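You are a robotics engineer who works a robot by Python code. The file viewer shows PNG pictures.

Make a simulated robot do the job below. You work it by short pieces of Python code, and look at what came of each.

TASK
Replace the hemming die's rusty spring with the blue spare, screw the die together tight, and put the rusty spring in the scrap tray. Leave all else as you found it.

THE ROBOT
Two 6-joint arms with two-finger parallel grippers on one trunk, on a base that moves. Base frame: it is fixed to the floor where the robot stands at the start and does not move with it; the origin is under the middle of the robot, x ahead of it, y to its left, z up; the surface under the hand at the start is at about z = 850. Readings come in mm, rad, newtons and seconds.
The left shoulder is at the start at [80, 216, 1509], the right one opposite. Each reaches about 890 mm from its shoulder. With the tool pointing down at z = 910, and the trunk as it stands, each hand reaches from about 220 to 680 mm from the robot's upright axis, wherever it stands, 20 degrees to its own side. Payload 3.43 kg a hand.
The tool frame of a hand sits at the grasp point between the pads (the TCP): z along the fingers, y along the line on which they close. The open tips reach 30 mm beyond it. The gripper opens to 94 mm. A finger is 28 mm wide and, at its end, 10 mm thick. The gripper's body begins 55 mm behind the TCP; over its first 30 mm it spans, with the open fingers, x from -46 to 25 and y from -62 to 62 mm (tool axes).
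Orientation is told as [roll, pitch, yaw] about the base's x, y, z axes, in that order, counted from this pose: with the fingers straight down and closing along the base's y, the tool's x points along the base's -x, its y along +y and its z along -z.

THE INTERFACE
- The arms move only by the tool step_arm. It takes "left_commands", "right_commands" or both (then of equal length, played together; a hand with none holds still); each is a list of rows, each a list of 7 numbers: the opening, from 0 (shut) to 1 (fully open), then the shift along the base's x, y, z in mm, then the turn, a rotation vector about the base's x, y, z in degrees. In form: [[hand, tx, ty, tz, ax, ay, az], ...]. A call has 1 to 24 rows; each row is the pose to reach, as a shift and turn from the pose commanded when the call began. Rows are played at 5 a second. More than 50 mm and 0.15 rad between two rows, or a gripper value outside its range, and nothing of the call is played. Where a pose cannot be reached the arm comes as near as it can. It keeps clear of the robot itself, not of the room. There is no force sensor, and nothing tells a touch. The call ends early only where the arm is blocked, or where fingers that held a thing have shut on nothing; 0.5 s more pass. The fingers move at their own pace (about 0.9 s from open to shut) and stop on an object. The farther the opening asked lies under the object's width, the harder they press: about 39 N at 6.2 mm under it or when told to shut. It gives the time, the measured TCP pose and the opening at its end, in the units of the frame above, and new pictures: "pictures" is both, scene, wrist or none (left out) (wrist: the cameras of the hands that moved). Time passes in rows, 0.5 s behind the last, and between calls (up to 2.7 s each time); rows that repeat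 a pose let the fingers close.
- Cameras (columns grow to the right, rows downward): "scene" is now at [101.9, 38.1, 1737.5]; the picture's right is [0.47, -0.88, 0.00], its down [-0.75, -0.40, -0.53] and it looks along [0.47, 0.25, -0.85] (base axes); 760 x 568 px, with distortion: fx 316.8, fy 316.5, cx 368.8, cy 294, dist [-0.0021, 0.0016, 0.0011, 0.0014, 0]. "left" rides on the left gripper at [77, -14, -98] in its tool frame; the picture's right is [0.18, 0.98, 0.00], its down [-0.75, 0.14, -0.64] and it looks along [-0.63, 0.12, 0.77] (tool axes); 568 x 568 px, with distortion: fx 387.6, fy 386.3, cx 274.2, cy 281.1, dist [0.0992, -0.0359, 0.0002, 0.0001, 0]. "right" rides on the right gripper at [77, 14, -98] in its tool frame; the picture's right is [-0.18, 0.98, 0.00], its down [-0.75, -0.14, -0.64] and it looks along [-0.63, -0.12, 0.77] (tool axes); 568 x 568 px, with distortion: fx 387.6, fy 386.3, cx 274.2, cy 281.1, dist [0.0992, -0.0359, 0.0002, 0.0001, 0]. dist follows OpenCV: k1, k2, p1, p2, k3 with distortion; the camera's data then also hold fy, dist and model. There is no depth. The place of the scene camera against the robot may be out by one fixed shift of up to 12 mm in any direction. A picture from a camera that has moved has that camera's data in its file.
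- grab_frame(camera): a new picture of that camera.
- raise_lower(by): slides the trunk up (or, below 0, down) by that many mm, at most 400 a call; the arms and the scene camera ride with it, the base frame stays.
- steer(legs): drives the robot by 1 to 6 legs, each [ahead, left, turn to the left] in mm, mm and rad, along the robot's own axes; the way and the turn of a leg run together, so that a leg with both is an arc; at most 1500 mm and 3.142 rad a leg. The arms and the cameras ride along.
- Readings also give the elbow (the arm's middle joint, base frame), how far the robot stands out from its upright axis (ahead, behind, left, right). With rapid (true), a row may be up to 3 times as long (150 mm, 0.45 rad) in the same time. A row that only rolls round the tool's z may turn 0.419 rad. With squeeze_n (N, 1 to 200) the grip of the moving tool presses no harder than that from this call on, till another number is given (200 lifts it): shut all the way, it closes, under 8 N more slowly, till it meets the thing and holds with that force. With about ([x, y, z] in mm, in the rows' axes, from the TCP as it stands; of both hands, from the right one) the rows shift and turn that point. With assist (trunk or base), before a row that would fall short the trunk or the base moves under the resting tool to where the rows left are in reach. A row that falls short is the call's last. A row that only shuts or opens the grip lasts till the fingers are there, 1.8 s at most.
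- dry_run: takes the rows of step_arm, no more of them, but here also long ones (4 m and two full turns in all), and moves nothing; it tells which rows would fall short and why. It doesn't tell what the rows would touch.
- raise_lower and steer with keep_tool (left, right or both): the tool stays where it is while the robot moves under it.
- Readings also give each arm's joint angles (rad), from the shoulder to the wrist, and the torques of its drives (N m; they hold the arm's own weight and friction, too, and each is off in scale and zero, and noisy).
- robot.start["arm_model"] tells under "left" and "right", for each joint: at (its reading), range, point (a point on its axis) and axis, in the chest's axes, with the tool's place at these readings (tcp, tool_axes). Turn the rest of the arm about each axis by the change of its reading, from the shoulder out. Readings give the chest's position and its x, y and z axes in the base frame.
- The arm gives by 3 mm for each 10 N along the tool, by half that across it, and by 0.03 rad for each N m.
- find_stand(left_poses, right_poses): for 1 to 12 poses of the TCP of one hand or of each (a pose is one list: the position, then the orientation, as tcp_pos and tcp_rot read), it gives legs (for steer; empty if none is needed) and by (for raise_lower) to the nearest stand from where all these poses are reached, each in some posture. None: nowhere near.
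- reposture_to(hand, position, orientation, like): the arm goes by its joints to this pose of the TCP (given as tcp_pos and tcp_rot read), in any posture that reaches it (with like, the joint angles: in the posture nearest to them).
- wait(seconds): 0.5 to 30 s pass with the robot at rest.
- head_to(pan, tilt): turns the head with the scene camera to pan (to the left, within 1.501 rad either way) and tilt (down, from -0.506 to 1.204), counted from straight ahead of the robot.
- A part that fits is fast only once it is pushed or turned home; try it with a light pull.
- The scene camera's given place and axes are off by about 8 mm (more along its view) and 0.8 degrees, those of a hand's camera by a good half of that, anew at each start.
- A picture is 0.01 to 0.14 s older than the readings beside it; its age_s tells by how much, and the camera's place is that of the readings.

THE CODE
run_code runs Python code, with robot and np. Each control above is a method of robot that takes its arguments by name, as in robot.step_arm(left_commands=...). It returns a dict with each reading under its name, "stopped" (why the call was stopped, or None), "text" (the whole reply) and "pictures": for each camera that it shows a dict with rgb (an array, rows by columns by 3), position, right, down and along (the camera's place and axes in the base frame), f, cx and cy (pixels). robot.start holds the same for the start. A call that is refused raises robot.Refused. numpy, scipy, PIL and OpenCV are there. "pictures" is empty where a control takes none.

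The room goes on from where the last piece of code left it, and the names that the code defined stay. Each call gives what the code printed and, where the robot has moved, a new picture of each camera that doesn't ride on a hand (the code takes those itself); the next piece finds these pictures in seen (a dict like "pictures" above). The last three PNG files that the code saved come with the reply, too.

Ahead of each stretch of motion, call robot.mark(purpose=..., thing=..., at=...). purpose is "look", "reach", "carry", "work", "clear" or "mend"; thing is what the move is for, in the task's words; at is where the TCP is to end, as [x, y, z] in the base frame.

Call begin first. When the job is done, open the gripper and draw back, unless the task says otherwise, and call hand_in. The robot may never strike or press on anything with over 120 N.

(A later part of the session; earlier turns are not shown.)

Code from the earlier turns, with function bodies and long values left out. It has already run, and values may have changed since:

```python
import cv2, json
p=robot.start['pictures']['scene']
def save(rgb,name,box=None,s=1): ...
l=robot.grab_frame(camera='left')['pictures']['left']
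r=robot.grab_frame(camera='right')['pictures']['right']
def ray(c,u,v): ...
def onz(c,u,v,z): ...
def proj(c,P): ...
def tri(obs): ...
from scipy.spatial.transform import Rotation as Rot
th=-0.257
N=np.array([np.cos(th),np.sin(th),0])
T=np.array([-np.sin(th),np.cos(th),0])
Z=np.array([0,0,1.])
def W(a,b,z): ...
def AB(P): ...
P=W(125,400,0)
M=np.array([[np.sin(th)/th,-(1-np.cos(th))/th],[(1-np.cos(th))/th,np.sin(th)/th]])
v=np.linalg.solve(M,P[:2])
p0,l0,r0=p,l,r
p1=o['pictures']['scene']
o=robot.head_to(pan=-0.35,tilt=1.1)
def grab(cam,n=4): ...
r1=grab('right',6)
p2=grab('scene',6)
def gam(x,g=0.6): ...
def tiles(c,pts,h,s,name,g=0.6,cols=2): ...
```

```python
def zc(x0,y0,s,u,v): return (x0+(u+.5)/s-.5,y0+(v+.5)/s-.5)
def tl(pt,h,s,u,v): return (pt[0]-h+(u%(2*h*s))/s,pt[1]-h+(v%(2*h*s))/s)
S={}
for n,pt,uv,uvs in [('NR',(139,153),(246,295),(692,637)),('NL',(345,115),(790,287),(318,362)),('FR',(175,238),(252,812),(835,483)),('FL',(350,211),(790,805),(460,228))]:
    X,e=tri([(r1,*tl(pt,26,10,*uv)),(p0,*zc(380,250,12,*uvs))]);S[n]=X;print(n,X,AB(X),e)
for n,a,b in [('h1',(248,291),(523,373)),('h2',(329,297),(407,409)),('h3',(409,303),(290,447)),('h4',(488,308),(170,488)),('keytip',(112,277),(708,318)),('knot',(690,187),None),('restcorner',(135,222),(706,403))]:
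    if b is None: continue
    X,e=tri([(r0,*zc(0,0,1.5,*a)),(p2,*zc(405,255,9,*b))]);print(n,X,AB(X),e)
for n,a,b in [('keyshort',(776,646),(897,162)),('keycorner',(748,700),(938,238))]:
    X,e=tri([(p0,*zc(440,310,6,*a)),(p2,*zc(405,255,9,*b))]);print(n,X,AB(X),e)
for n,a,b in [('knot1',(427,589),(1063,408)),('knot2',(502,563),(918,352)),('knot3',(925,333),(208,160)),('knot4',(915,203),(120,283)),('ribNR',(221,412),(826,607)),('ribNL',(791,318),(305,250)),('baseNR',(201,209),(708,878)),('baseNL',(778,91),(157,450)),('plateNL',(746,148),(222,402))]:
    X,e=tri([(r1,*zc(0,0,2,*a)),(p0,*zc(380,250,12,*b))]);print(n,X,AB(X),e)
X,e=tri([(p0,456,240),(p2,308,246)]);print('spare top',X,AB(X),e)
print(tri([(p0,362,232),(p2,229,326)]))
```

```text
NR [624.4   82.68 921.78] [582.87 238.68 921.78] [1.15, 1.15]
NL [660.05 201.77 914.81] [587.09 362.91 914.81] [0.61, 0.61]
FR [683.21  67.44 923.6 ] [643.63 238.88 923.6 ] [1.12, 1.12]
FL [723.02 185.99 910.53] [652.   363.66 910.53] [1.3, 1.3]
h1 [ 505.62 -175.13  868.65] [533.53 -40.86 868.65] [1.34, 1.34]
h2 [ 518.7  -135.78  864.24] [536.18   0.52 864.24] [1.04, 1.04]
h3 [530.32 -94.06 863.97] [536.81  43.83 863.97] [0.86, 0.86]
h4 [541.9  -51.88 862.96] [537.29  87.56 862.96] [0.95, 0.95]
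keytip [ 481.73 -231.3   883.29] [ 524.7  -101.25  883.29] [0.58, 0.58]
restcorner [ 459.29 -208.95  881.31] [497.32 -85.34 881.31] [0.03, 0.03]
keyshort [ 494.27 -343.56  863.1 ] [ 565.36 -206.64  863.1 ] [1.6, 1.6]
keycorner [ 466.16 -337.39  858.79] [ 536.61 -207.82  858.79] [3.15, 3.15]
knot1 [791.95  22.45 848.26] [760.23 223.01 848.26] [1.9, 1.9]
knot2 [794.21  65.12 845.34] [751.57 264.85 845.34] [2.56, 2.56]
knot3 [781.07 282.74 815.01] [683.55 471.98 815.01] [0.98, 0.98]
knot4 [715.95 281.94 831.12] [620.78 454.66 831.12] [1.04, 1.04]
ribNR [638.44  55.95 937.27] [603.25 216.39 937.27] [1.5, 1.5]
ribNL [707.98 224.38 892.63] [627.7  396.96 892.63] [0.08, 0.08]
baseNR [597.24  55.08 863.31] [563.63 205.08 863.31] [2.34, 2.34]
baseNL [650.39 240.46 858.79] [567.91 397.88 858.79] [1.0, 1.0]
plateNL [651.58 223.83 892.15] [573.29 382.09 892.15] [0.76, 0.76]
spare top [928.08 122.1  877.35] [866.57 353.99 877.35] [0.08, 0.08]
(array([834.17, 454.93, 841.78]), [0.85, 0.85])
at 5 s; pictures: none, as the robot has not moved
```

```python
from scipy.optimize import least_squares
from scipy.spatial.transform import Slerp
RT=Rot.from_euler('z',th).as_matrix()   # bench frame -> base
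R0=np.diag([-1.,1,-1])
def camT(c):
    c=dict(c)
    if c.get('T'): return c
    for k in('position','right','down','along'): c[k]=RT.T@np.array(c[k],float)
    c['T']=True; return c
p0,l0,r0,p1,p2,r1=[camT(c) for c in (p0,l0,r0,p1,p2,r1)]
last=o
def meas(h,o=None):
    o=o or last
    return RT.T@np.array(o[h+'_tcp_pos']), RT.T@Rot.from_euler('xyz',o[h+'_tcp_rot']).as_matrix()@R0
def strip(o): return {k:v for k,v in o.items() if k not in('pictures','arm_model')}
r1['rd']=strip(o); r0['rd']=strip(robot.start); l0['rd']=strip(robot.start)
def grab(cam,n=4):
    ps=[robot.grab_frame(camera=cam)['pictures'][cam] for i in range(n)]
    c=camT(ps[-1]); c['rgb']=np.mean([q['rgb'].astype(np.float32) for q in ps],0); c['rd']=strip(last); c['name']=cam
    if cam in cmd: c['cmd']=(cmd[cam][0].copy(),cmd[cam][1].copy())
    return c
def ori(yaw=0,pitch=0,roll=0): return Rot.from_euler('xyz',[roll,pitch,yaw],degrees=True).as_matrix()@R0
def ypr(R): return Rot.from_matrix(R@R0).as_euler('xyz',degrees=True)[::-1]
cmd={h:[meas(h)[0],ori(0),94.] for h in('left','right')}
AM=robot.start['arm_model']
def fk(h,q,o=None,pts=False):
    o=o or last; m=AM[h]; R=np.eye(3); t=np.zeros(3); P=[]
    for i in range(7):
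        ax=np.array(m['axis'][i],float); pt=np.array(m['point'][i],float); P.append(R@pt+t)
        if not ax.any(): continue
        Ri=Rot.from_rotvec(ax/np.linalg.norm(ax)*(q[i]-m['at'][i])).as_matrix()
        t=t+R@(pt-Ri@pt); R=R@Ri
    C=RT.T@np.array(o['chest axes']).T; c=RT.T@np.array(o['chest position'])
    if pts: return np.array([C@x+c for x in P])
    return C@(R@np.array(m['tcp'])+t)+c, C@R@np.array(m['tool_axes']).T
def ik(h,P,R,q0=None,dz=0):
    q0=np.array(last[h+'_joint angles'] if q0 is None else q0,float); idx=[0,1,3,4,5,6]
    def f(x):
        q=q0.copy();q[idx]=x;p_,R_=fk(h,q)
        return np.r_[p_+[0,0,dz]-P,200*Rot.from_matrix(R_@R.T).as_rotvec()]
    s=least_squares(f,q0[idx],method='lm');q=q0.copy();q[idx]=s.x
    rg=np.array(AM[h]['range']);mar=np.minimum(q-rg[:,0],rg[:,1]-q)[idx].min()
    return q,round(float(np.linalg.norm(s.fun)),2),round(float(mar),3)
def path(h,wps,v=42,w=0.135,n=None,start=None,blend=0.0,ease=True):
    """wps: list of (pos,R,opening mm); returns evenly timed poses with eased ends"""
    K=[tuple(start or cmd[h])]
    for P,R,g in wps: K.append((K[-1][0] if P is None else np.array(P,float),K[-1][1] if R is None else R,K[-1][2] if g is None else g))
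    d=[max(np.linalg.norm(b[0]-a[0])/v,Rot.from_matrix(b[1]@a[1].T).magnitude()/w,1e-3) for a,b in zip(K,K[1:])]
    s=np.r_[0,np.cumsum(d)]; L=s[-1]
    n=n or int(np.ceil(L+(1 if ease else 0)-1e-6))
    wt=np.ones(n)
    if ease and n>2: wt[0]=.55;wt[-1]=.45
    ts=np.minimum(np.cumsum(wt)/wt.sum()*L,L)
    sl=Slerp(s,Rot.from_matrix([k[1] for k in K])); PP=np.array([k[0] for k in K]); G=[k[2] for k in K]
    out=[]
    for t in ts:
        b=min(blend,t,L-t); tt=np.linspace(t-b,t+b,9)
        out.append((np.array([np.interp(tt,s,PP[:,i]).mean() for i in range(3)]),sl(t).as_matrix(),float(np.interp(t,s,G))))
    return out
def rows(h,poses):
    P0,R0_,_=cmd[h]
    return [[float(np.clip(g/94,0,1)),*map(float,RT@(P-P0)),*map(float,RT@Rot.from_matrix(R@R0_.T).as_rotvec(degrees=True))] for P,R,g in poses]
LOG=[]
def status(h):
    P,R=meas(h)
    print(h,'t',last['time_s'],'pos',P,'ypr',ypr(R),'err',P-cmd[h][0],Rot.from_matrix(R@cmd[h][1].T).as_rotvec(degrees=True),'open',last[h+'_opening'],'\n   q',last[h+'_joint angles'],'tau',last[h+'_joint torques'],'chest z',last['chest position'][2])
def play(left=None,right=None,quiet=False,**kw):
    global last
    H={h:list(x) for h,x in(('left',left),('right',right)) if x}
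    n=max(map(len,H.values()))
    for h in H: H[h]+=[H[h][-1]]*(n-len(H[h]))
    for i in range(0,n,24):
        o=robot.step_arm(**{h+'_commands':rows(h,H[h][i:i+24]) for h in H},**kw); last=o
        for h in H: cmd[h]=list(H[h][i:i+24][-1])
        LOG.append((strip(o),{h:tuple(cmd[h]) for h in cmd}))
        extra=[l for l in o['text'].split('\n') if l.split(':')[0] not in robot.start]
        if extra: print('\n'.join(extra))
        if o['stopped']:
            print('STOPPED',o['stopped'])
            for h in H: status(h)
            raise RuntimeError('stopped')
    if not quiet:
        for h in H: status(h)
    return o
def check(h,poses,dz=0,every=1):
    q=None
    for i,(P,R,g) in enumerate(poses):
        q,e,m=ik(h,P,R,q,dz)
        if i%every==0 or i==len(poses)-1 or e>0.5 or m<0.02: print(P,ypr(R),q,e,m)
def dry(left=None,right=None):
    print(robot.dry_run(**{h+'_commands':rows(h,x) for h,x in(('left',left),('right',right)) if x})['text'])
def mark(purpose,thing,P): robot.mark(purpose=purpose,thing=thing,at=[float(x) for x in RT@np.array(P,float)])
for h in cmd: print(meas(h)[0],fk(h,last[h+'_joint angles'])[0])
pa=path('right',[((560,170,1020),ori(32),70),((527,-138,965),ori(90),36)])
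check('right',pa); dry(right=pa)
```

```text
[ 583.76  844.72 1019.6 ] [ 584.23  844.92 1020.6 ]
[ 579.95  320.64 1054.5 ] [ 580.85  319.98 1055.34]
[ 577.38  301.22 1050.05] [4.12 0.   0.  ] [-0.3   0.13  0.    1.87  0.   -2.01  0.23] 0.0 0.001
[ 572.7   265.92 1041.97] [11.62  0.    0.  ] [-0.22  0.09  0.    1.9   0.   -1.99  0.02] 0.0 0.017
[ 568.03  230.61 1033.88] [19.12  0.    0.  ] [-0.13  0.06  0.    1.91  0.   -1.97 -0.21] 0.0 0.036
[ 563.35  195.3  1025.79] [26.62  0.    0.  ] [-0.03  0.03  0.    1.92 -0.   -1.95 -0.43] 0.0 0.058
[ 558.79  158.72 1017.98] [34.12  0.    0.  ] [ 0.07  0.02  0.    1.91 -0.   -1.93 -0.67] 0.0 0.081
[ 554.52  118.89 1010.87] [41.62  0.    0.  ] [ 0.19  0.01  0.    1.89 -0.   -1.9  -0.91] 0.0 0.104
[ 550.26   79.06 1003.76] [49.13  0.    0.  ] [ 0.3   0.02  0.    1.86 -0.   -1.88 -1.16] 0.0 0.128
[545.99  39.23 996.65] [56.62  0.    0.  ] [ 0.4   0.05  0.    1.81 -0.   -1.85 -1.39] 0.0 0.154
[541.72  -0.59 989.54] [64.12  0.    0.  ] [ 0.51  0.08  0.    1.74 -0.   -1.82 -1.62] 0.0 0.183
[537.45 -40.42 982.42] [71.62  0.    0.  ] [ 0.6   0.13  0.    1.67 -0.   -1.79 -1.85] 0.0 0.216
[533.19 -80.25 975.31] [79.12  0.    0.  ] [ 0.68  0.18  0.    1.57 -0.   -1.75 -2.06] 0.0 0.254
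[ 528.92 -120.08  968.2 ] [86.62  0.    0.  ] [ 0.76  0.25  0.    1.46 -0.   -1.71 -2.27] 0.0 0.299
[ 527. -138.  965.] [90.  0.  0.] [ 0.79  0.28  0.    1.41 -0.   -1.68 -2.36] 0.0 0.322
every row is in reach
at 5 s; pictures: scene
```

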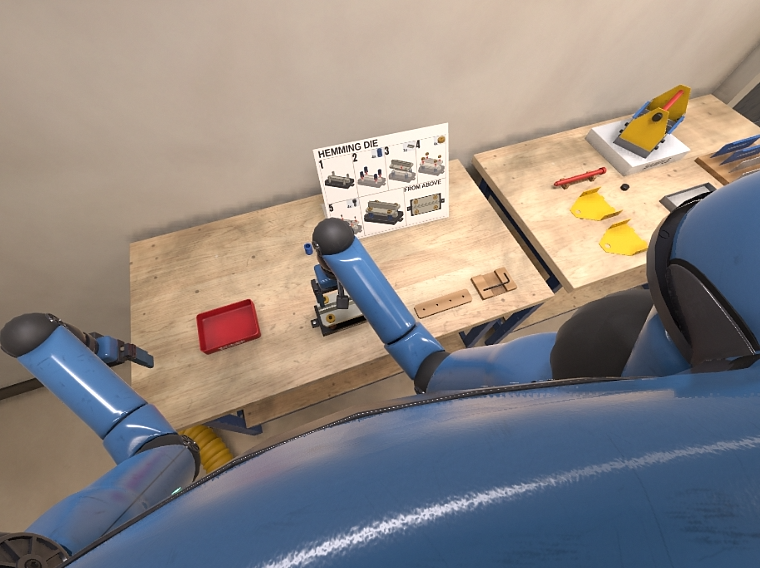

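```python
mark('reach','hex key',(527,-138,897))
play(right=path('right',[((566,195,1008),ori(30),74)]))
r2=grab('right',6)
play(right=path('right',[((527,-138,958),ori(90),36)]))
r3=grab('right',6)
save(r2['rgb'],'a.png',s=2);save(r3['rgb'],'b.png',s=2)
```

```text
right joints allow a turn about the tool's z of: [3.491, -2.443]
right t 6.4 pos [ 566.14  195.73 1007.2 ] ypr [29.91  0.23  0.11] err [ 0.14  0.73 -0.8 ] [-0.02  0.26 -0.09] open 73.4 
   q [-0.026, 0.031, 0.0, 1.862, 0.002, -1.895, -0.496] tau [0.88, 7.73, -0.64, 7.6, 0.03, -0.15, -0.14] chest z 1508.8
right joints allow a turn about the tool's z of: [5.236, -0.524]
right t 9.1 pos [ 526.37 -137.63  957.6 ] ypr [89.95 -0.23  0.  ] err [-0.63  0.37 -0.4 ] [ 0.23 -0.   -0.05] open 35.4 
   q [0.792, 0.283, 0.0, 1.377, 0.002, -1.662, -2.365] tau [0.95, 11.92, -0.75, 7.45, 0.09, -0.02, -0.15] chest z 1508.5
at 9 s; pictures: scene, a.png, b.png
```

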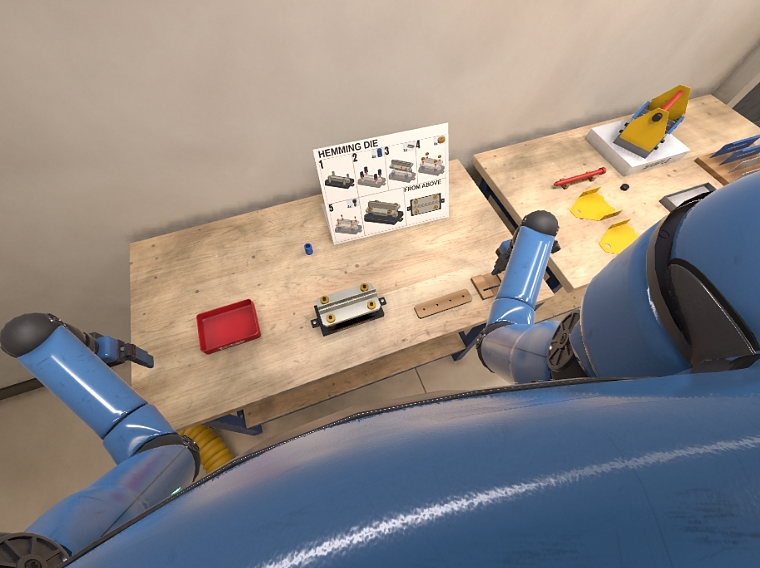

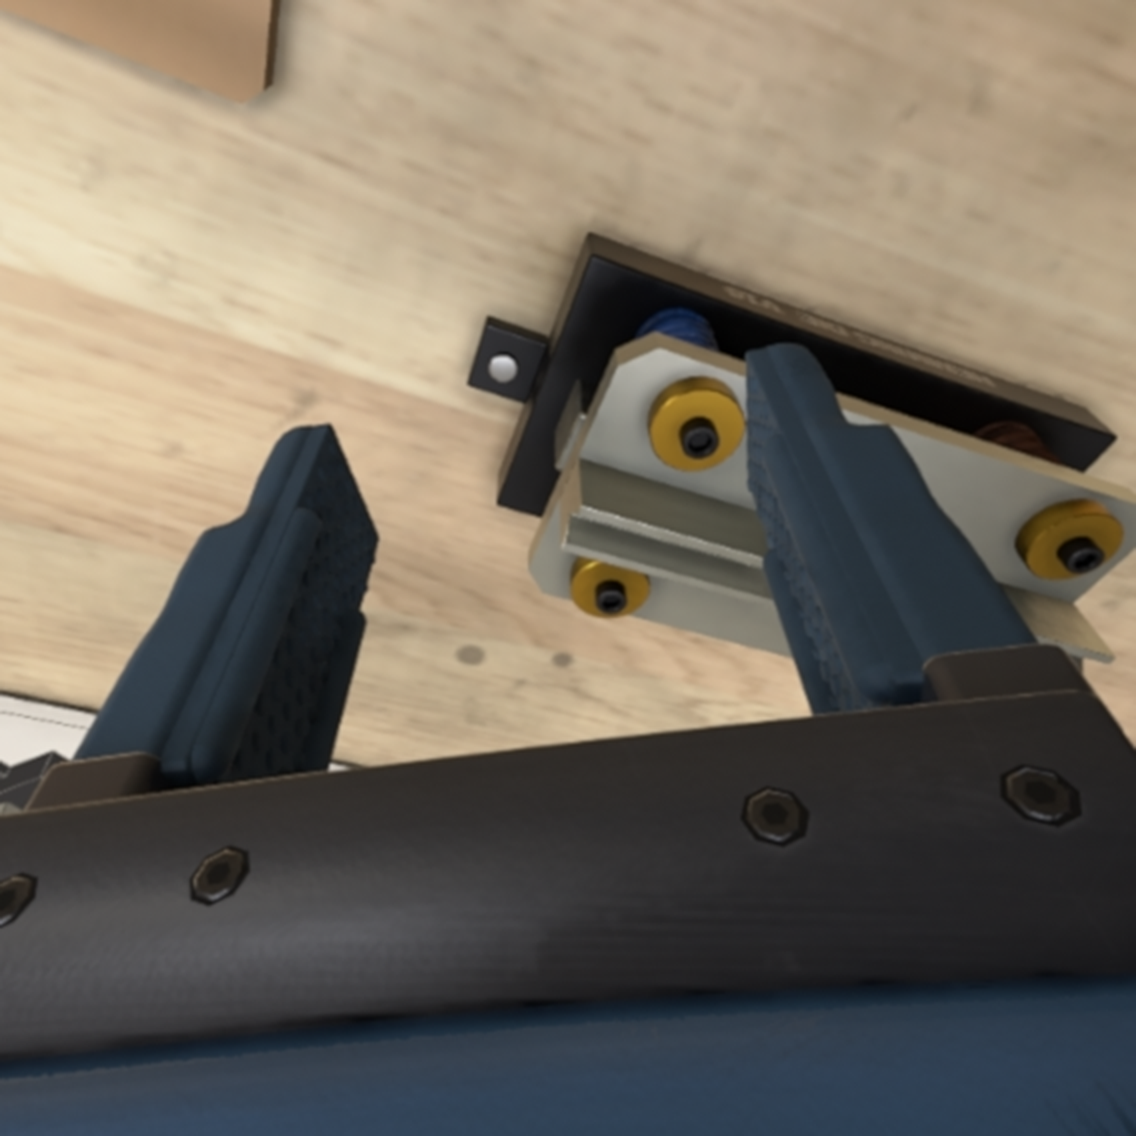

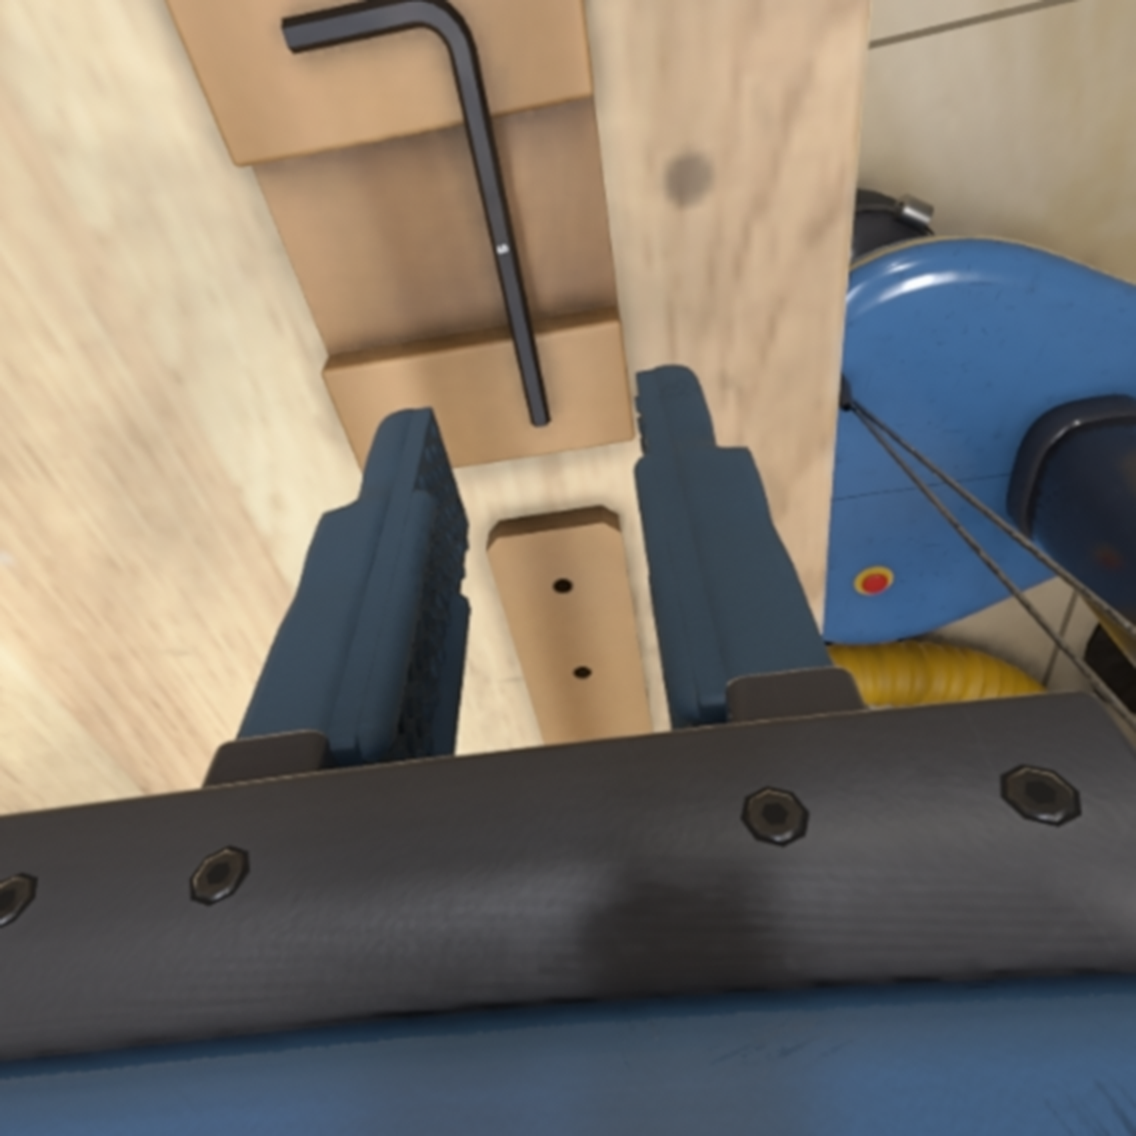

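```python
np.set_printoptions(precision=3,suppress=True,linewidth=160)
def Rc(c): return np.array([c['right'],c['down'],c['along']]).T
for c in (r0,r1,r2,r3):
    P,R=meas('right',c['rd']); print(R.T@(c['position']-P),Rot.from_matrix(R.T@Rc(c)).as_rotvec(degrees=True))
P,R=meas('left',l0['rd']); print(R.T@(l0['position']-P),Rot.from_matrix(R.T@Rc(l0)).as_rotvec(degrees=True))
p3=grab('scene',6)
from PIL import ImageDraw
def mtiles(items,name,h=16,s=10,cols=4,g=0.6,marks=None):
    ims=[]
    for k,(c,u,v) in enumerate(items):
        M=np.array([[s,0,-(u-h)*s],[0,s,-(v-h)*s]],float)
        im=cv2.warpAffine(gam(c['rgb'],g).astype(np.float32),M,(int(2*h*s),int(2*h*s)),flags=cv2.INTER_CUBIC)
        im=np.ascontiguousarray(np.clip(im,0,255).astype(np.uint8))
        cv2.circle(im,(int(h*s),int(h*s)),2,(255,0,0),-1)
        cv2.putText(im,f'{k}: {u:.1f},{v:.1f}',(3,14),0,0.45,(255,0,0),1)
        ims.append(im)
    while len(ims)%cols: ims.append(ims[0]*0)
    save(np.vstack([np.hstack(ims[i:i+cols]) for i in range(0,len(ims),cols)]),name)
save(gam(r3['rgb']),'a.png',(150,160,400,330),5)
save(gam(r2['rgb']),'b.png',(255,150,400,320),7)
save(gam(r3['rgb']),'c.png',(125,0,275,70),8)
```

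```text
[ 75.37   16.153 -98.092] [-29.087 -34.883  96.137]
[ 74.867  15.253 -96.89 ] [-29.194 -34.996  96.04 ]
[ 75.589  13.66  -97.371] [-28.982 -34.997  96.02 ]
[ 76.492  12.307 -96.707] [-29.042 -34.791  95.887]
[ 77.814 -14.02  -98.772] [-33.317 -27.589  75.96 ]
at 9 s; pictures: a.png, b.png, c.png
```

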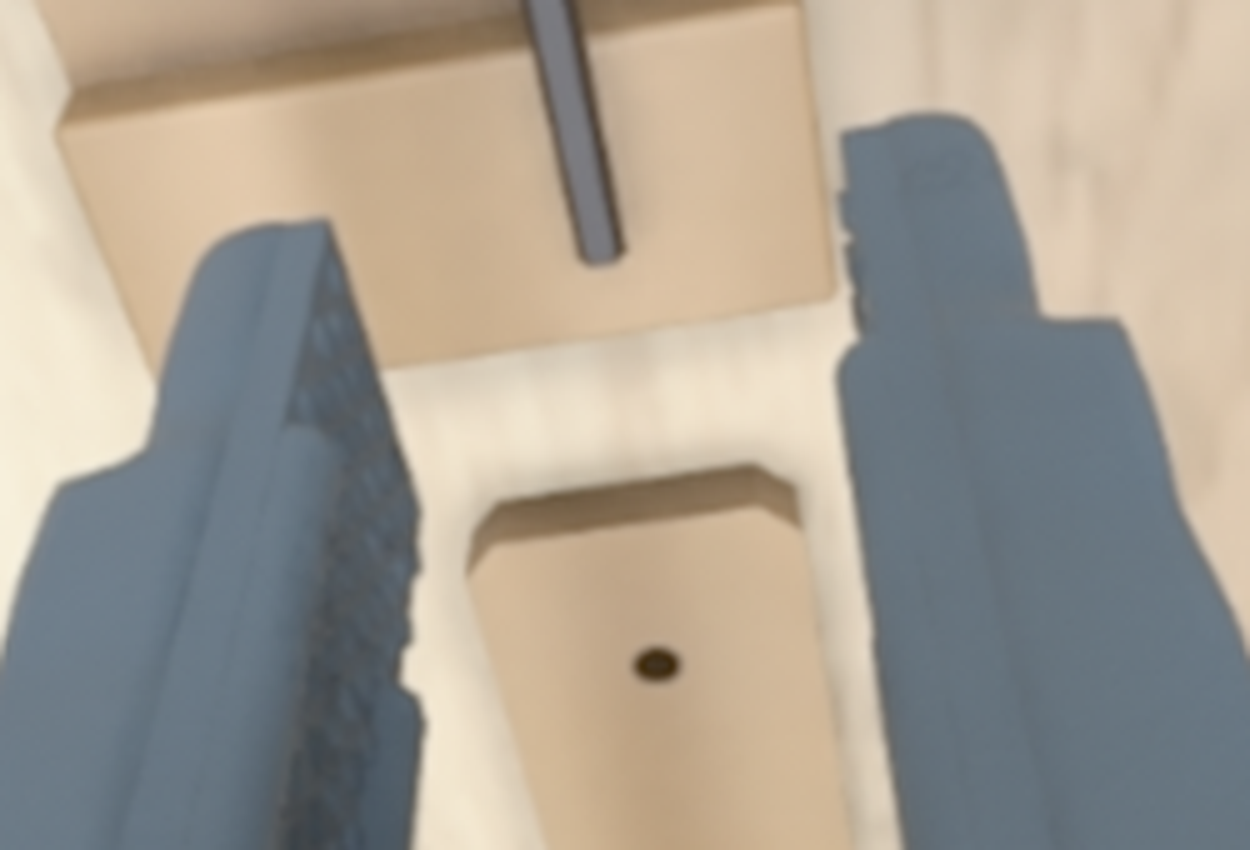

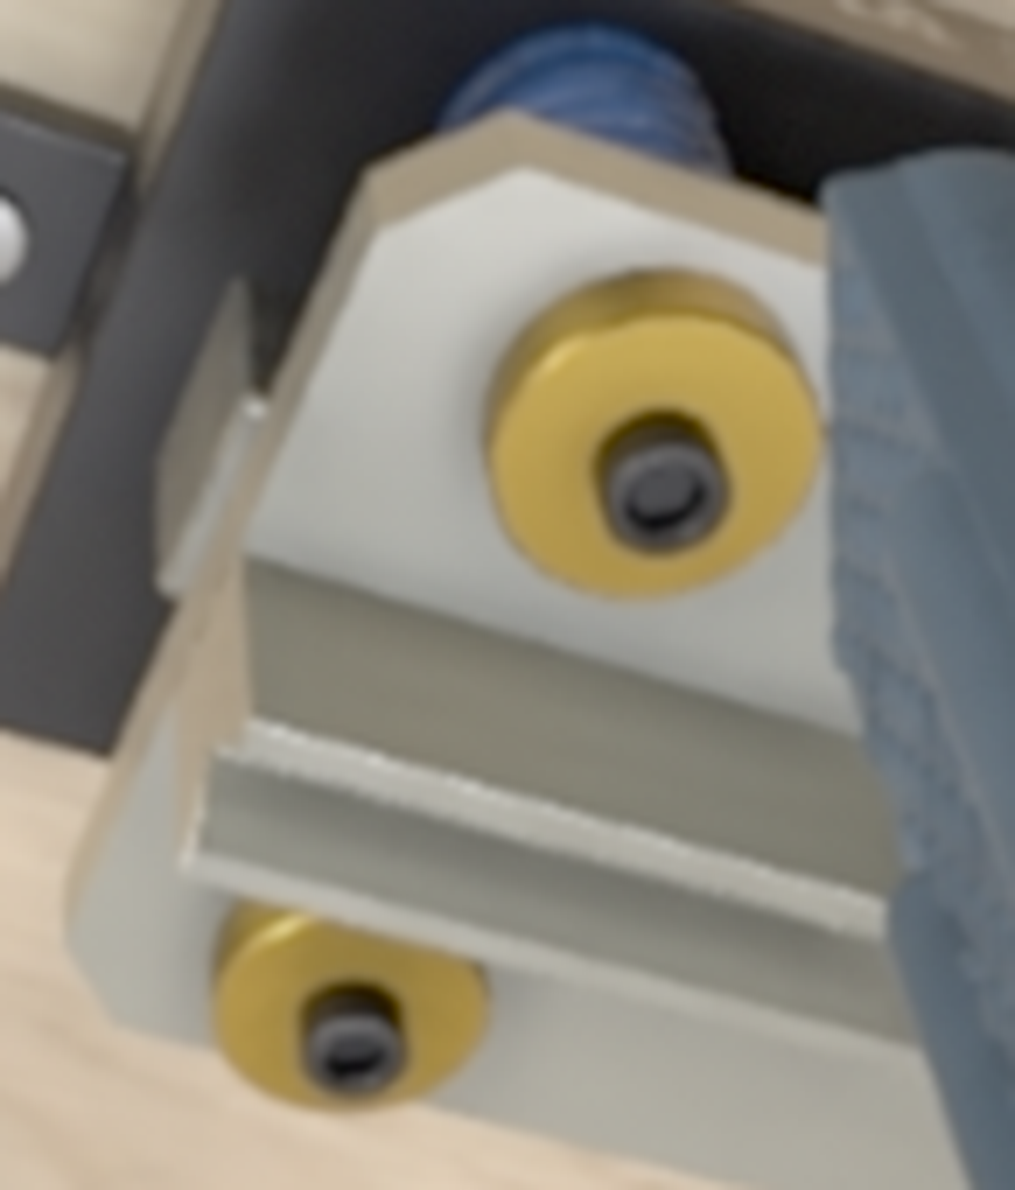

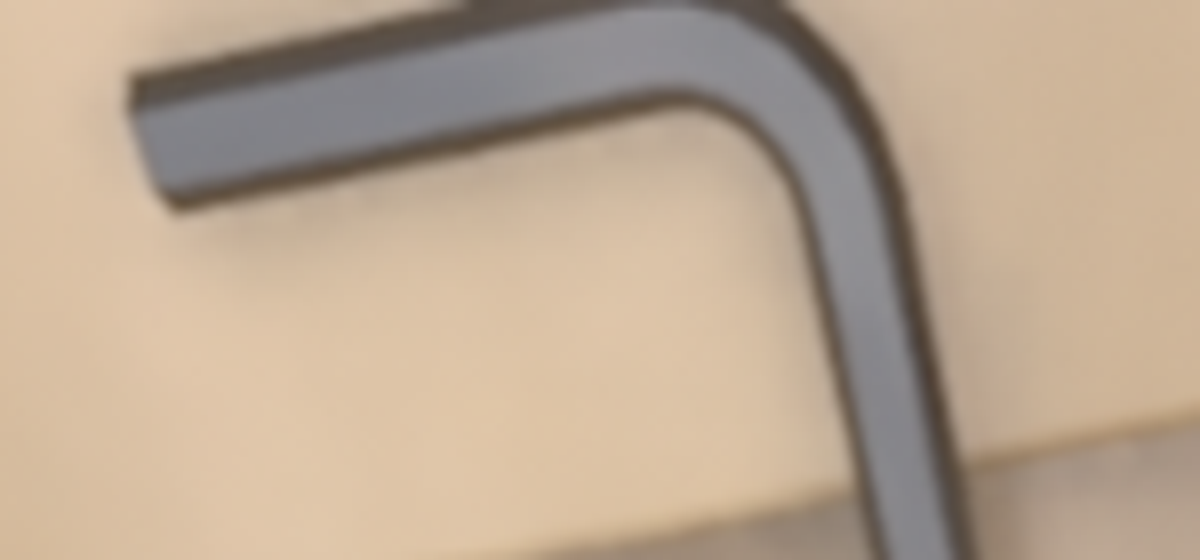

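```python
def ortho(c,z,a0,a1,b0,b1,s):
    # picture as seen from above: up = +a, left = +b
    aa=a1-(np.arange(int((a1-a0)*s)))/s; bb=b1-(np.arange(int((b1-b0)*s)))/s
    A,B=np.meshgrid(aa,bb,indexing='ij'); uv,dep=prj(c,np.stack([A,B,A*0+z],-1).reshape(-1,3),True)
    uv=uv.reshape(*A.shape,2).astype(np.float32); uv[dep.reshape(A.shape)]=-10
    return cv2.remap(np.asarray(c['rgb'],np.float32),uv[...,0],uv[...,1],cv2.INTER_CUBIC),uv
def prj(c,P,bad=False):
    X=(np.atleast_2d(P)-c['position'])@Rc(c); x=X[:,0]/X[:,2];y=X[:,1]/X[:,2];r2_=x*x+y*y
    k1,k2,p1_,p2_,_=c['dist'];f=1+k1*r2_+k2*r2_**2
    uv=np.stack([c['cx']+c['f']*(x*f+2*p1_*x*y+p2_*(r2_+2*x*x)),c['cy']+c['fy']*(y*f+p1_*(r2_+2*y*y)+2*p2_*x*y)],-1)
    return (uv,(X[:,2]<=0)|(r2_>2.5)) if bad else uv
def woodmask(im):
    r_,g_,b_=im[...,0],im[...,1],im[...,2]
    return (r_>130)&(g_/(r_+1)>0.8)&(b_/(r_+1)<0.88)&(b_/(r_+1)>0.6)
def match(c1,c2,z,box,s=1.5,hw=22,sr=16,thr=0.75):
    (i1,u1),(i2,u2)=ortho(c1,z,*box,s),ortho(c2,z,*box,s)
    m1,m2=woodmask(i1),woodmask(i2)
    def hp(i):
        g=np.log(np.clip(i.mean(-1),1,None));return cv2.GaussianBlur(g,(0,0),1.0)-cv2.GaussianBlur(g,(0,0),4)
    g1,g2=hp(i1),hp(i2);out=[]
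    for y in range(hw+sr,g1.shape[0]-hw-sr,hw):
        for x in range(hw+sr,g1.shape[1]-hw-sr,hw):
            e=hw+8
            if m1[y-e:y+e,x-e:x+e].mean()<.99 or m2[y-e:y+e,x-e:x+e].mean()<.99: continue
            r_=cv2.matchTemplate(g2[y-hw-sr:y+hw+sr+1,x-hw-sr:x+hw+sr+1],g1[y-hw:y+hw+1,x-hw:x+hw+1],cv2.TM_CCOEFF_NORMED)
            j,i=np.unravel_index(r_.argmax(),r_.shape)
            if r_[j,i]<thr or min(i,j)==0 or max(i,j)==2*sr: continue
            dx=(r_[j,i-1]-r_[j,i+1])/2/(r_[j,i-1]-2*r_[j,i]+r_[j,i+1]);dy=(r_[j-1,i]-r_[j+1,i])/2/(r_[j-1,i]-2*r_[j,i]+r_[j+1,i])
            P2=[box[1]-(y+j-sr+dy)/s,box[3]-(x+i-sr+dx)/s,z]
            out.append((u1[y,x].astype(float),prj(c2,np.array(P2))[0],(i-sr+dx)/s,(j-sr+dy)/s))
    return out
for z in (840,845,850):
  for n,a,b,box in [('12',r1,r2,(460,850,0,520)),('03',r0,r3,(450,760,-260,150)),('02',r0,r2,(450,760,-100,300)),('01',r0,r1,(450,760,0,350))]:
    m=match(a,b,z,box); print(z,n,len(m),np.median([x[2:] for x in m],0) if m else'',np.std([x[2:] for x in m],0) if m else'')
for c in (r2,r3):
    P,R=c['cmd']; print(R.T@(c['position']-P),Rot.from_matrix(R.T@Rc(c)).as_rotvec(degrees=True))
```

```text
840 12 72 [-5.962 -0.507] [0.259 0.201]
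840 03 0  
840 02 57 [5.132 2.287] [1.054 0.478]
840 01 1 [7.279 1.233] [0. 0.]
845 12 71 [-2.982  0.338] [0.363 0.17 ]
845 03 16 [-7.072 -1.317] [0.222 0.444]
845 02 60 [2.745 0.874] [0.91  0.368]
845 01 16 [5.87 0.69] [2.13  0.151]
850 12 66 [-0.061  1.318] [0.435 0.337]
850 03 16 [-1.48  -1.919] [0.213 0.216]
850 02 53 [ 0.26  -0.586] [0.433 0.246]
850 01 18 [ 0.862 -1.329] [0.625 0.153]
[ 74.687  14.147 -96.9  ] [-28.845 -34.769  96.187]
[ 76.496  12.998 -96.   ] [-29.229 -34.974  95.892]
at 9 s; pictures: none, as the robot has not moved
```

```python
def orth(M): u,_,vt=np.linalg.svd(M);return u@vt
NOM={'right':(np.array([77.,14,-98]),Rot.from_rotvec([-29.076,-34.917,96.02],degrees=True).as_matrix()),
     'left':(np.array([77.,-14,-98]),Rot.from_rotvec([-33.317,-27.589,75.96],degrees=True).as_matrix())}
EXT={h:NOM[h] for h in NOM}; SH={h:np.zeros(3) for h in NOM}
for c in(r0,r1): c['name']='right'
l0['name']='left'
rv=lambda x:Rot.from_rotvec(x,degrees=True).as_matrix()
def implied(c):
    t,R=NOM[c['name']];Rt=orth(Rc(c))@R.T;return c['position']-Rt@t,Rt
def prior(c,sh=None):
    P,R=meas(c['name'],c['rd']);P2,R2=implied(c);sh=SH[c['name']] if sh is None else sh
    return (P+P2-sh)/2,orth(R+R2)
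def withpose(c,P,R,ext=None):
    t,Re=ext or EXT[c['name']];d=dict(c);M=R@Re
    d.update(position=P+R@t,right=M[:,0],down=M[:,1],along=M[:,2],P=P,R=R);return d
def cal(c): return withpose(c,*prior(c))
def intool(c): return withpose(c,np.zeros(3),np.eye(3))
def rays(c,uv):
    K=np.array([[c['f'],0,c['cx']],[0,c['fy'],c['cy']],[0,0,1]])
    x=cv2.undistortPointsIter(np.array(uv,float).reshape(-1,1,2),K,np.array(c['dist'],float),None,None,(3,30,1e-9)).reshape(-1,2)
    return np.c_[x,np.ones(len(x))]@Rc(c).T
V=dict(r0=r0,r1=r1,r2=r2,r3=r3)
MT=[(a,b,np.array([x[0] for x in m]),np.array([x[1] for x in m])) for a,b,box in [('r1','r2',(460,850,0,520)),('r0','r3',(450,760,-260,150)),('r0','r2',(450,760,-100,300)),('r0','r1',(450,760,0,350))] for m in [match(V[a],V[b],850,box)]]
z2=lambda u,v:zc(0,0,2,u,v); z15=lambda u,v:zc(0,0,1.5,u,v); za=lambda u,v:zc(150,160,5,u,v); zb=lambda u,v:zc(255,150,7,u,v)
OB={'NR':{'r1':tl((139,153),26,10,246,295),'r2':zb(665,497)},'NL':{'r1':tl((345,115),26,10,790,287),'r2':z2(1085,559)},'FR':{'r1':tl((175,238),26,10,252,812),'r2':zb(355,1054)},
 'h1':{'r0':z15(248,291),'r3':za(657,665)},'h2':{'r0':z15(329,297),'r3':z2(582,672)},'ktip':{'r0':z15(113,278),'r3':za(602,264)},
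 'rest':{'r0':z15(135,222),'r3':za(835,295)},'rest2':{'r0':z15(51,226),'r3':za(803,5)},'rib':{'r1':z2(221,412),'r2':zb(255,718)},'base':{'r1':z2(201,209),'r2':z2(595,253)},'baseL':{'r1':z2(778,91),'r2':z2(1116,438)},
 'plate':{'r1':z2(211,255),'r2':zb(526,168)},'plate2':{'r1':z2(197,291),'r2':zb(378,235)},'ribfoot':{'r1':z2(241,376),'r2':zb(244,552)},'ribL':{'r1':z2(791,318),'r2':z2(1112,656)}}
FG=[('right',94,1,-1,z2(276,434)),('right',94,-1,-1,z2(329,545)),('right',94,1,1,z2(809,343)),('right',94,-1,1,z2(805,478)),
    ('right',73.4,1,-1,z2(329,424)),('right',73.4,-1,-1,z2(377,537)),('right',73.4,1,1,zb(822,181)),('right',73.4,-1,1,zb(834,660)),
    ('right',35.4,1,-1,za(328,219)),('right',35.4,-1,-1,za(420,515)),('right',35.4,1,1,za(840,132))]
def BA(verbose=True):
    global EXT,SH,PT,VC,ZT
    vn=list(V);pn=list(OB);hs=['left','right']
    X0=[tri([(cal(V[v]),*uv) for v,uv in OB[k].items()])[0] for k in pn]
    pr={v:(meas(V[v]['name'],V[v]['rd']),implied(V[v])) for v in vn};prR={v:orth(pr[v][0][1]+pr[v][1][1]) for v in vn}
    def un(x):
        ext={h:(NOM[h][0]+x[9*i:9*i+3],rv(x[9*i+3:9*i+6])@NOM[h][1]) for i,h in enumerate(hs)};sh={h:x[9*i+6:9*i+9] for i,h in enumerate(hs)}
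        d=x[21:21+6*len(vn)].reshape(-1,6);dR=rv(d[:,3:])
        vc={v:withpose(V[v],(pr[v][0][0]+pr[v][1][0]-sh[V[v]['name']])/2+d[i,:3],dR[i]@prR[v],ext[V[v]['name']]) for i,v in enumerate(vn)}
        return ext,sh,d,vc,x[21+6*len(vn):].reshape(-1,3)
    def f(x):
        ext,sh,d,vc,X=un(x);res=[x[:18]/np.tile([3,3,3,.4,.4,.4,3,3,3],2),[(x[18]-850)/3,(x[19]-12)/3,(x[20]-30)/1.0],(d/[.5,.5,.5,.1,.1,.1]).ravel()]
        for v in vn: res.append((pr[v][1][0]-sh[V[v]['name']]-pr[v][0][0])/0.7)
        for a,b,u1,u2 in MT:
            D=rays(vc[a],u1);Pw=vc[a]['position']+D*((x[18]-vc[a]['position'][2])/D[:,2])[:,None];res.append((prj(vc[b],Pw)-u2).ravel()/0.5)
        for k,Xk in zip(pn,X):
            for v,uv in OB[k].items(): res.append((prj(vc[v],Xk)[0]-uv)/0.6)
        for h,g,sx,sy,uv in FG: res.append((prj(withpose(r0,np.zeros(3),np.eye(3),ext[h]),np.array([sx*x[19],sy*g/2,x[20]]))[0]-uv)/0.7)
        return np.concatenate(res)
    s=least_squares(f,np.r_[np.zeros(18),850,12,30,np.zeros(6*len(vn)),np.ravel(X0)],loss='soft_l1',f_scale=2,x_scale='jac')
    EXT,SH,d,VC,X=un(s.x);PT=dict(zip(pn,X));ZT=s.x[18]
    sd=np.sqrt(np.diag(np.linalg.inv(s.jac.T@s.jac)))
    print('rms',np.sqrt(np.mean(s.fun**2)),'\nL',s.x[:9],'\nR',s.x[9:18],'\nsd',sd[:21],'\nzt,w,tip',s.x[18:21],'finger res',s.fun[-2*len(FG):].round(1))
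    if verbose:
        for v,e in zip(vn,d): print(v,e,'vs read',VC[v]['P']-pr[v][0][0],'vs cam',VC[v]['P']-pr[v][1][0]+SH[V[v]['name']])
        for k in pn: print(k,PT[k],[np.round(np.linalg.norm(prj(VC[v],PT[k])[0]-uv),1).item() for v,uv in OB[k].items()])
BA()
```

```text
rms 0.7402712226124597 
L [0. 0. 0. 0. 0. 0. 0. 0. 0.] 
R [-0.516  0.274  4.116 -0.178 -0.153 -0.121  1.523  0.988 -0.751] 
sd [3.    3.    3.    0.4   0.4   0.4   3.    3.    3.    0.267 0.264 1.032 0.082 0.08  0.096 0.374 0.421 0.379 1.133 0.125 0.995] 
zt,w,tip [847.738  13.446  29.35 ] finger res [-1.4 -0.7  0.2  1.5  0.2 -0.9 -1.  -1.9  0.3  0.1  1.1  2.   0.6  1.4 -0.3 -3.   1.2  0.1  1.9  0.3 -2.6  0.7]
r0 [-0.064  0.417  0.13   0.096 -0.027 -0.04 ] vs read [-0.337  1.16   0.532] vs cam [ 0.209 -0.326 -0.271]
r1 [-0.718  0.14  -0.541  0.004  0.005 -0.049] vs read [-0.311  0.274 -0.64 ] vs cam [-1.125  0.007 -0.441]
r2 [ 0.244 -0.535  0.479  0.027  0.012 -0.04 ] vs read [ 0.215 -0.928  0.537] vs cam [ 0.272 -0.142  0.42 ]
r3 [ 0.45  -0.052 -0.027 -0.038 -0.027  0.012] vs read [ 0.421 -0.346 -0.358] vs cam [0.478 0.243 0.304]
NR [579.493 241.957 926.787] [0.1, 0.1]
NL [579.535 361.609 927.19 ] [0.2, 0.2]
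FR [639.142 241.734 926.86 ] [0.1, 0.1]
h1 [538.573 -42.933 857.967] [0.0, 0.0]
h2 [538.658   0.462 858.215] [0.2, 0.2]
ktip [ 533.542 -108.249  864.63 ] [0.1, 0.1]
rest [508.212 -94.344 855.599] [2.0, 1.2]
rest2 [ 508.918 -131.523  861.396] [1.6, 0.9]
rib [601.849 217.618 936.57 ] [0.0, 0.0]
base [561.773 208.585 868.824] [1.0, 0.8]
baseL [562.99  396.174 868.754] [0.1, 0.1]
plate [564.712 225.416 913.274] [0.2, 0.2]
plate2 [573.065 217.048 913.984] [1.1, 0.8]
ribfoot [601.248 217.362 914.408] [0.1, 0.1]
ribL [602.902 385.859 936.954] [0.6, 0.6]
at 9 s; pictures: none, as the robot has not moved
```

```python
def top(c,z,box,s,name=None,step=10,g=0.7,pts=()):
    im,_=ortho(c,z,*box,s);im=np.ascontiguousarray(np.clip(gam(im,g),0,255).astype(np.uint8));a0,a1,b0,b1=box;ov=im.copy()
    for a in np.arange(np.ceil(a0/step)*step,a1,step):
        y=int(round((a1-a)*s));cv2.line(ov,(0,y),(im.shape[1],y),(0,160,0),1);cv2.putText(ov,str(int(a)),(2,y-2),0,0.4,(255,0,0),1);cv2.putText(im,str(int(a)),(2,y-2),0,0.4,(255,0,0),1)
    for b in np.arange(np.ceil(b0/step)*step,b1,step):
        x=int(round((b1-b)*s));cv2.line(ov,(x,0),(x,im.shape[0]),(0,160,0),1);cv2.putText(ov,str(int(b)),(x+2,10),0,0.4,(255,0,0),1);cv2.putText(im,str(int(b)),(x+2,10),0,0.4,(255,0,0),1)
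    im=cv2.addWeighted(im,.65,ov,.35,0)
    for q in pts:
        cv2.circle(im,(int(round((b1-q[1])*s*16)),int(round((a1-q[0])*s*16))),int(q[2]*s*16),(255,0,255),1,cv2.LINE_AA,4)
    if name: save(im,name)
    return im
top(VC['r3'],863,(490,590,-225,-80),8,'a.png');top(VC['r1'],927,(550,670,200,400),6,'b.png')
print(onz(VC['r3'],*za(55,130),860.5),[onz(VC['r3'],*za(73,90),z) for z in (848,851,854)])
print(onz(VC['r3'],*z2(240,165),860.5),[onz(VC['r3'],*z2(255,168),z) for z in (848,851,854)])
```

```text
[ 587.632 -131.83   860.5  ] [array([ 588.837, -130.569,  848.   ]), array([ 587.709, -131.813,  851.   ]), array([ 586.581, -133.057,  854.   ])]
[ 586.586 -180.844  860.5  ] [array([ 588.319, -177.484,  848.   ]), array([ 587.199, -178.034,  851.   ]), array([ 586.079, -178.584,  854.   ])]
at 9 s; pictures: a.png, b.png
```

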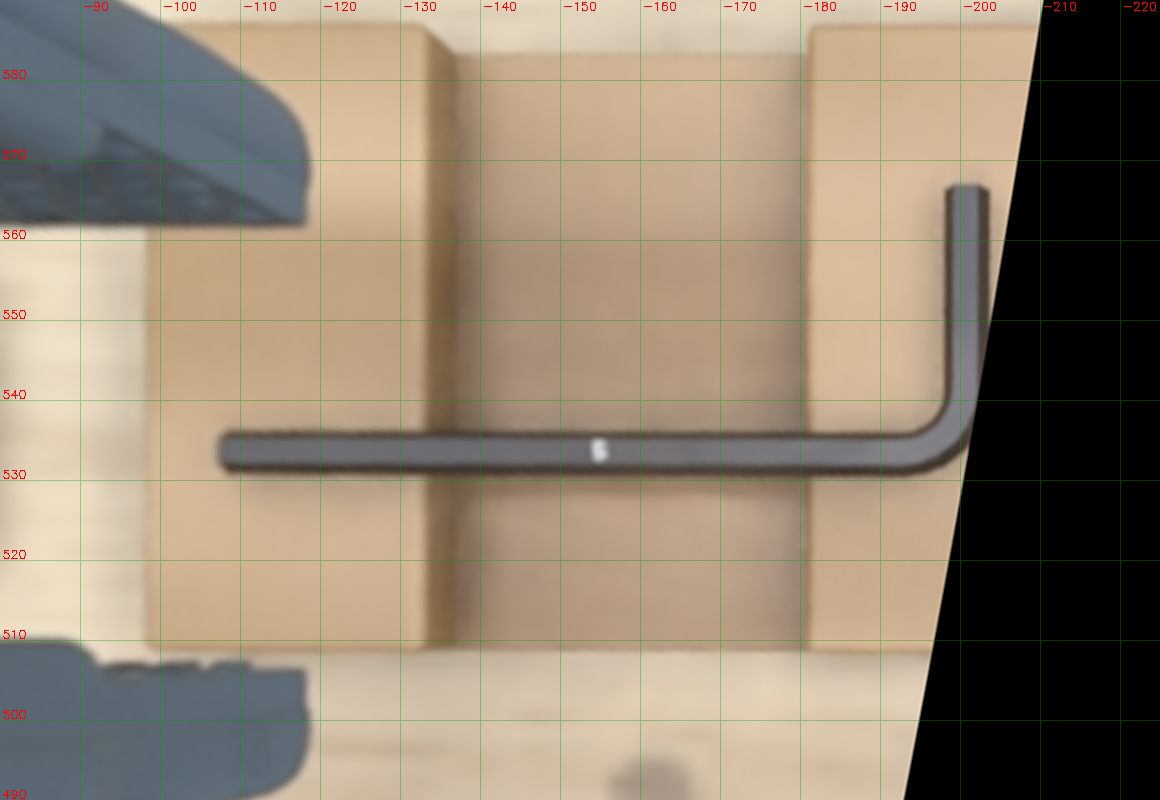

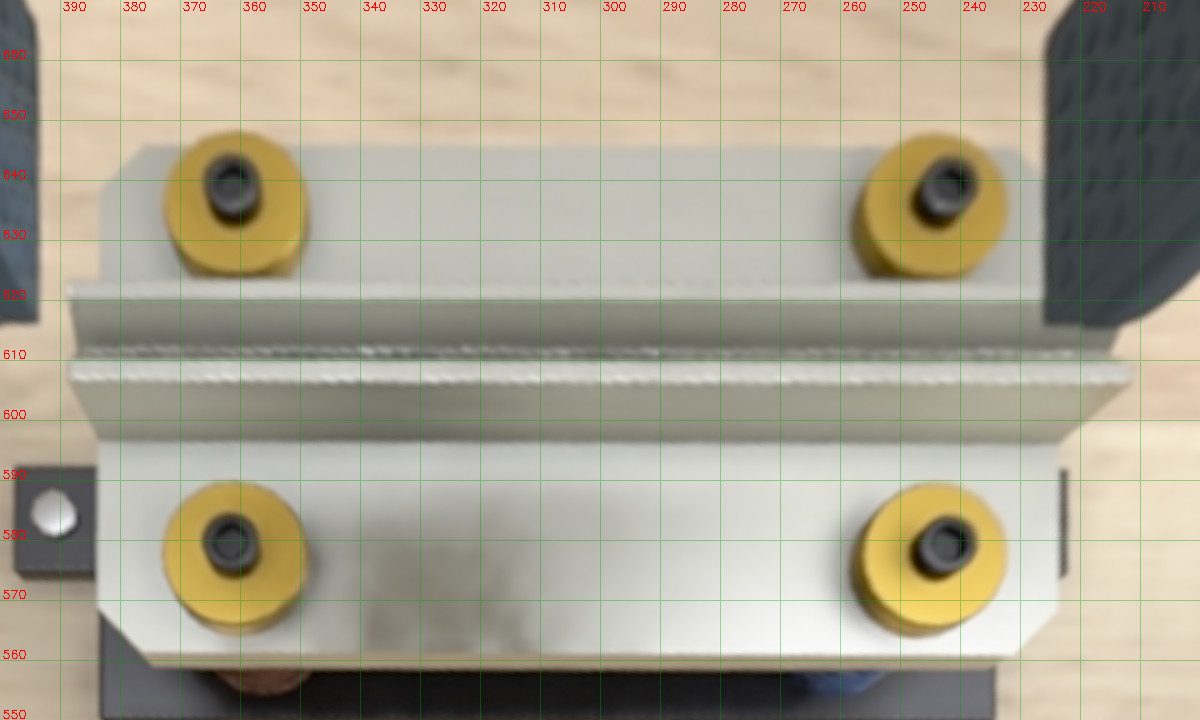

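```python
def grip(h,g,**kw):
    return play(**{h:[(cmd[h][0],cmd[h][1],g)]},**kw)
KP=np.array([533.5,-152,885.5])
mark('reach','hex key',KP)
play(right=path('right',[(KP+[0,0,25],None,24),(KP,None,20)],v=25,blend=0.6))
r4=grab('right',4)
grip('right',0)
r5=grab('right',4)
save(r4['rgb'],'a.png',s=1.5);save(r5['rgb'],'b.png',s=1.5)
```

```text
right joints allow a turn about the tool's z of: [5.236, -0.524]
right t 10.4 pos [ 533.639 -151.123  884.5  ] ypr [89.954 -0.286  0.057] err [ 0.139  0.877 -1.   ] [ 0.287  0.057 -0.045] open 21.5 
   q [0.801, 0.367, 0.0, 1.021, 0.002, -1.395, -2.374] tau [1.18, 12.76, -1.12, 7.45, 0.09, -0.14, -0.18] chest z 1508.5
right joints allow a turn about the tool's z of: [5.236, -0.524]
right t 11.1 pos [ 533.807 -150.975  884.2  ] ypr [90.126 -0.344  0.172] err [ 0.307  1.025 -1.3  ] [0.344 0.172 0.127] open 4.5 
   q [0.801, 0.367, 0.0, 1.021, 0.002, -1.393, -2.374] tau [1.33, 13.18, -0.89, 7.02, 0.13, 0.01, -0.2] chest z 1508.7
at 11 s; pictures: scene, a.png, b.png
```

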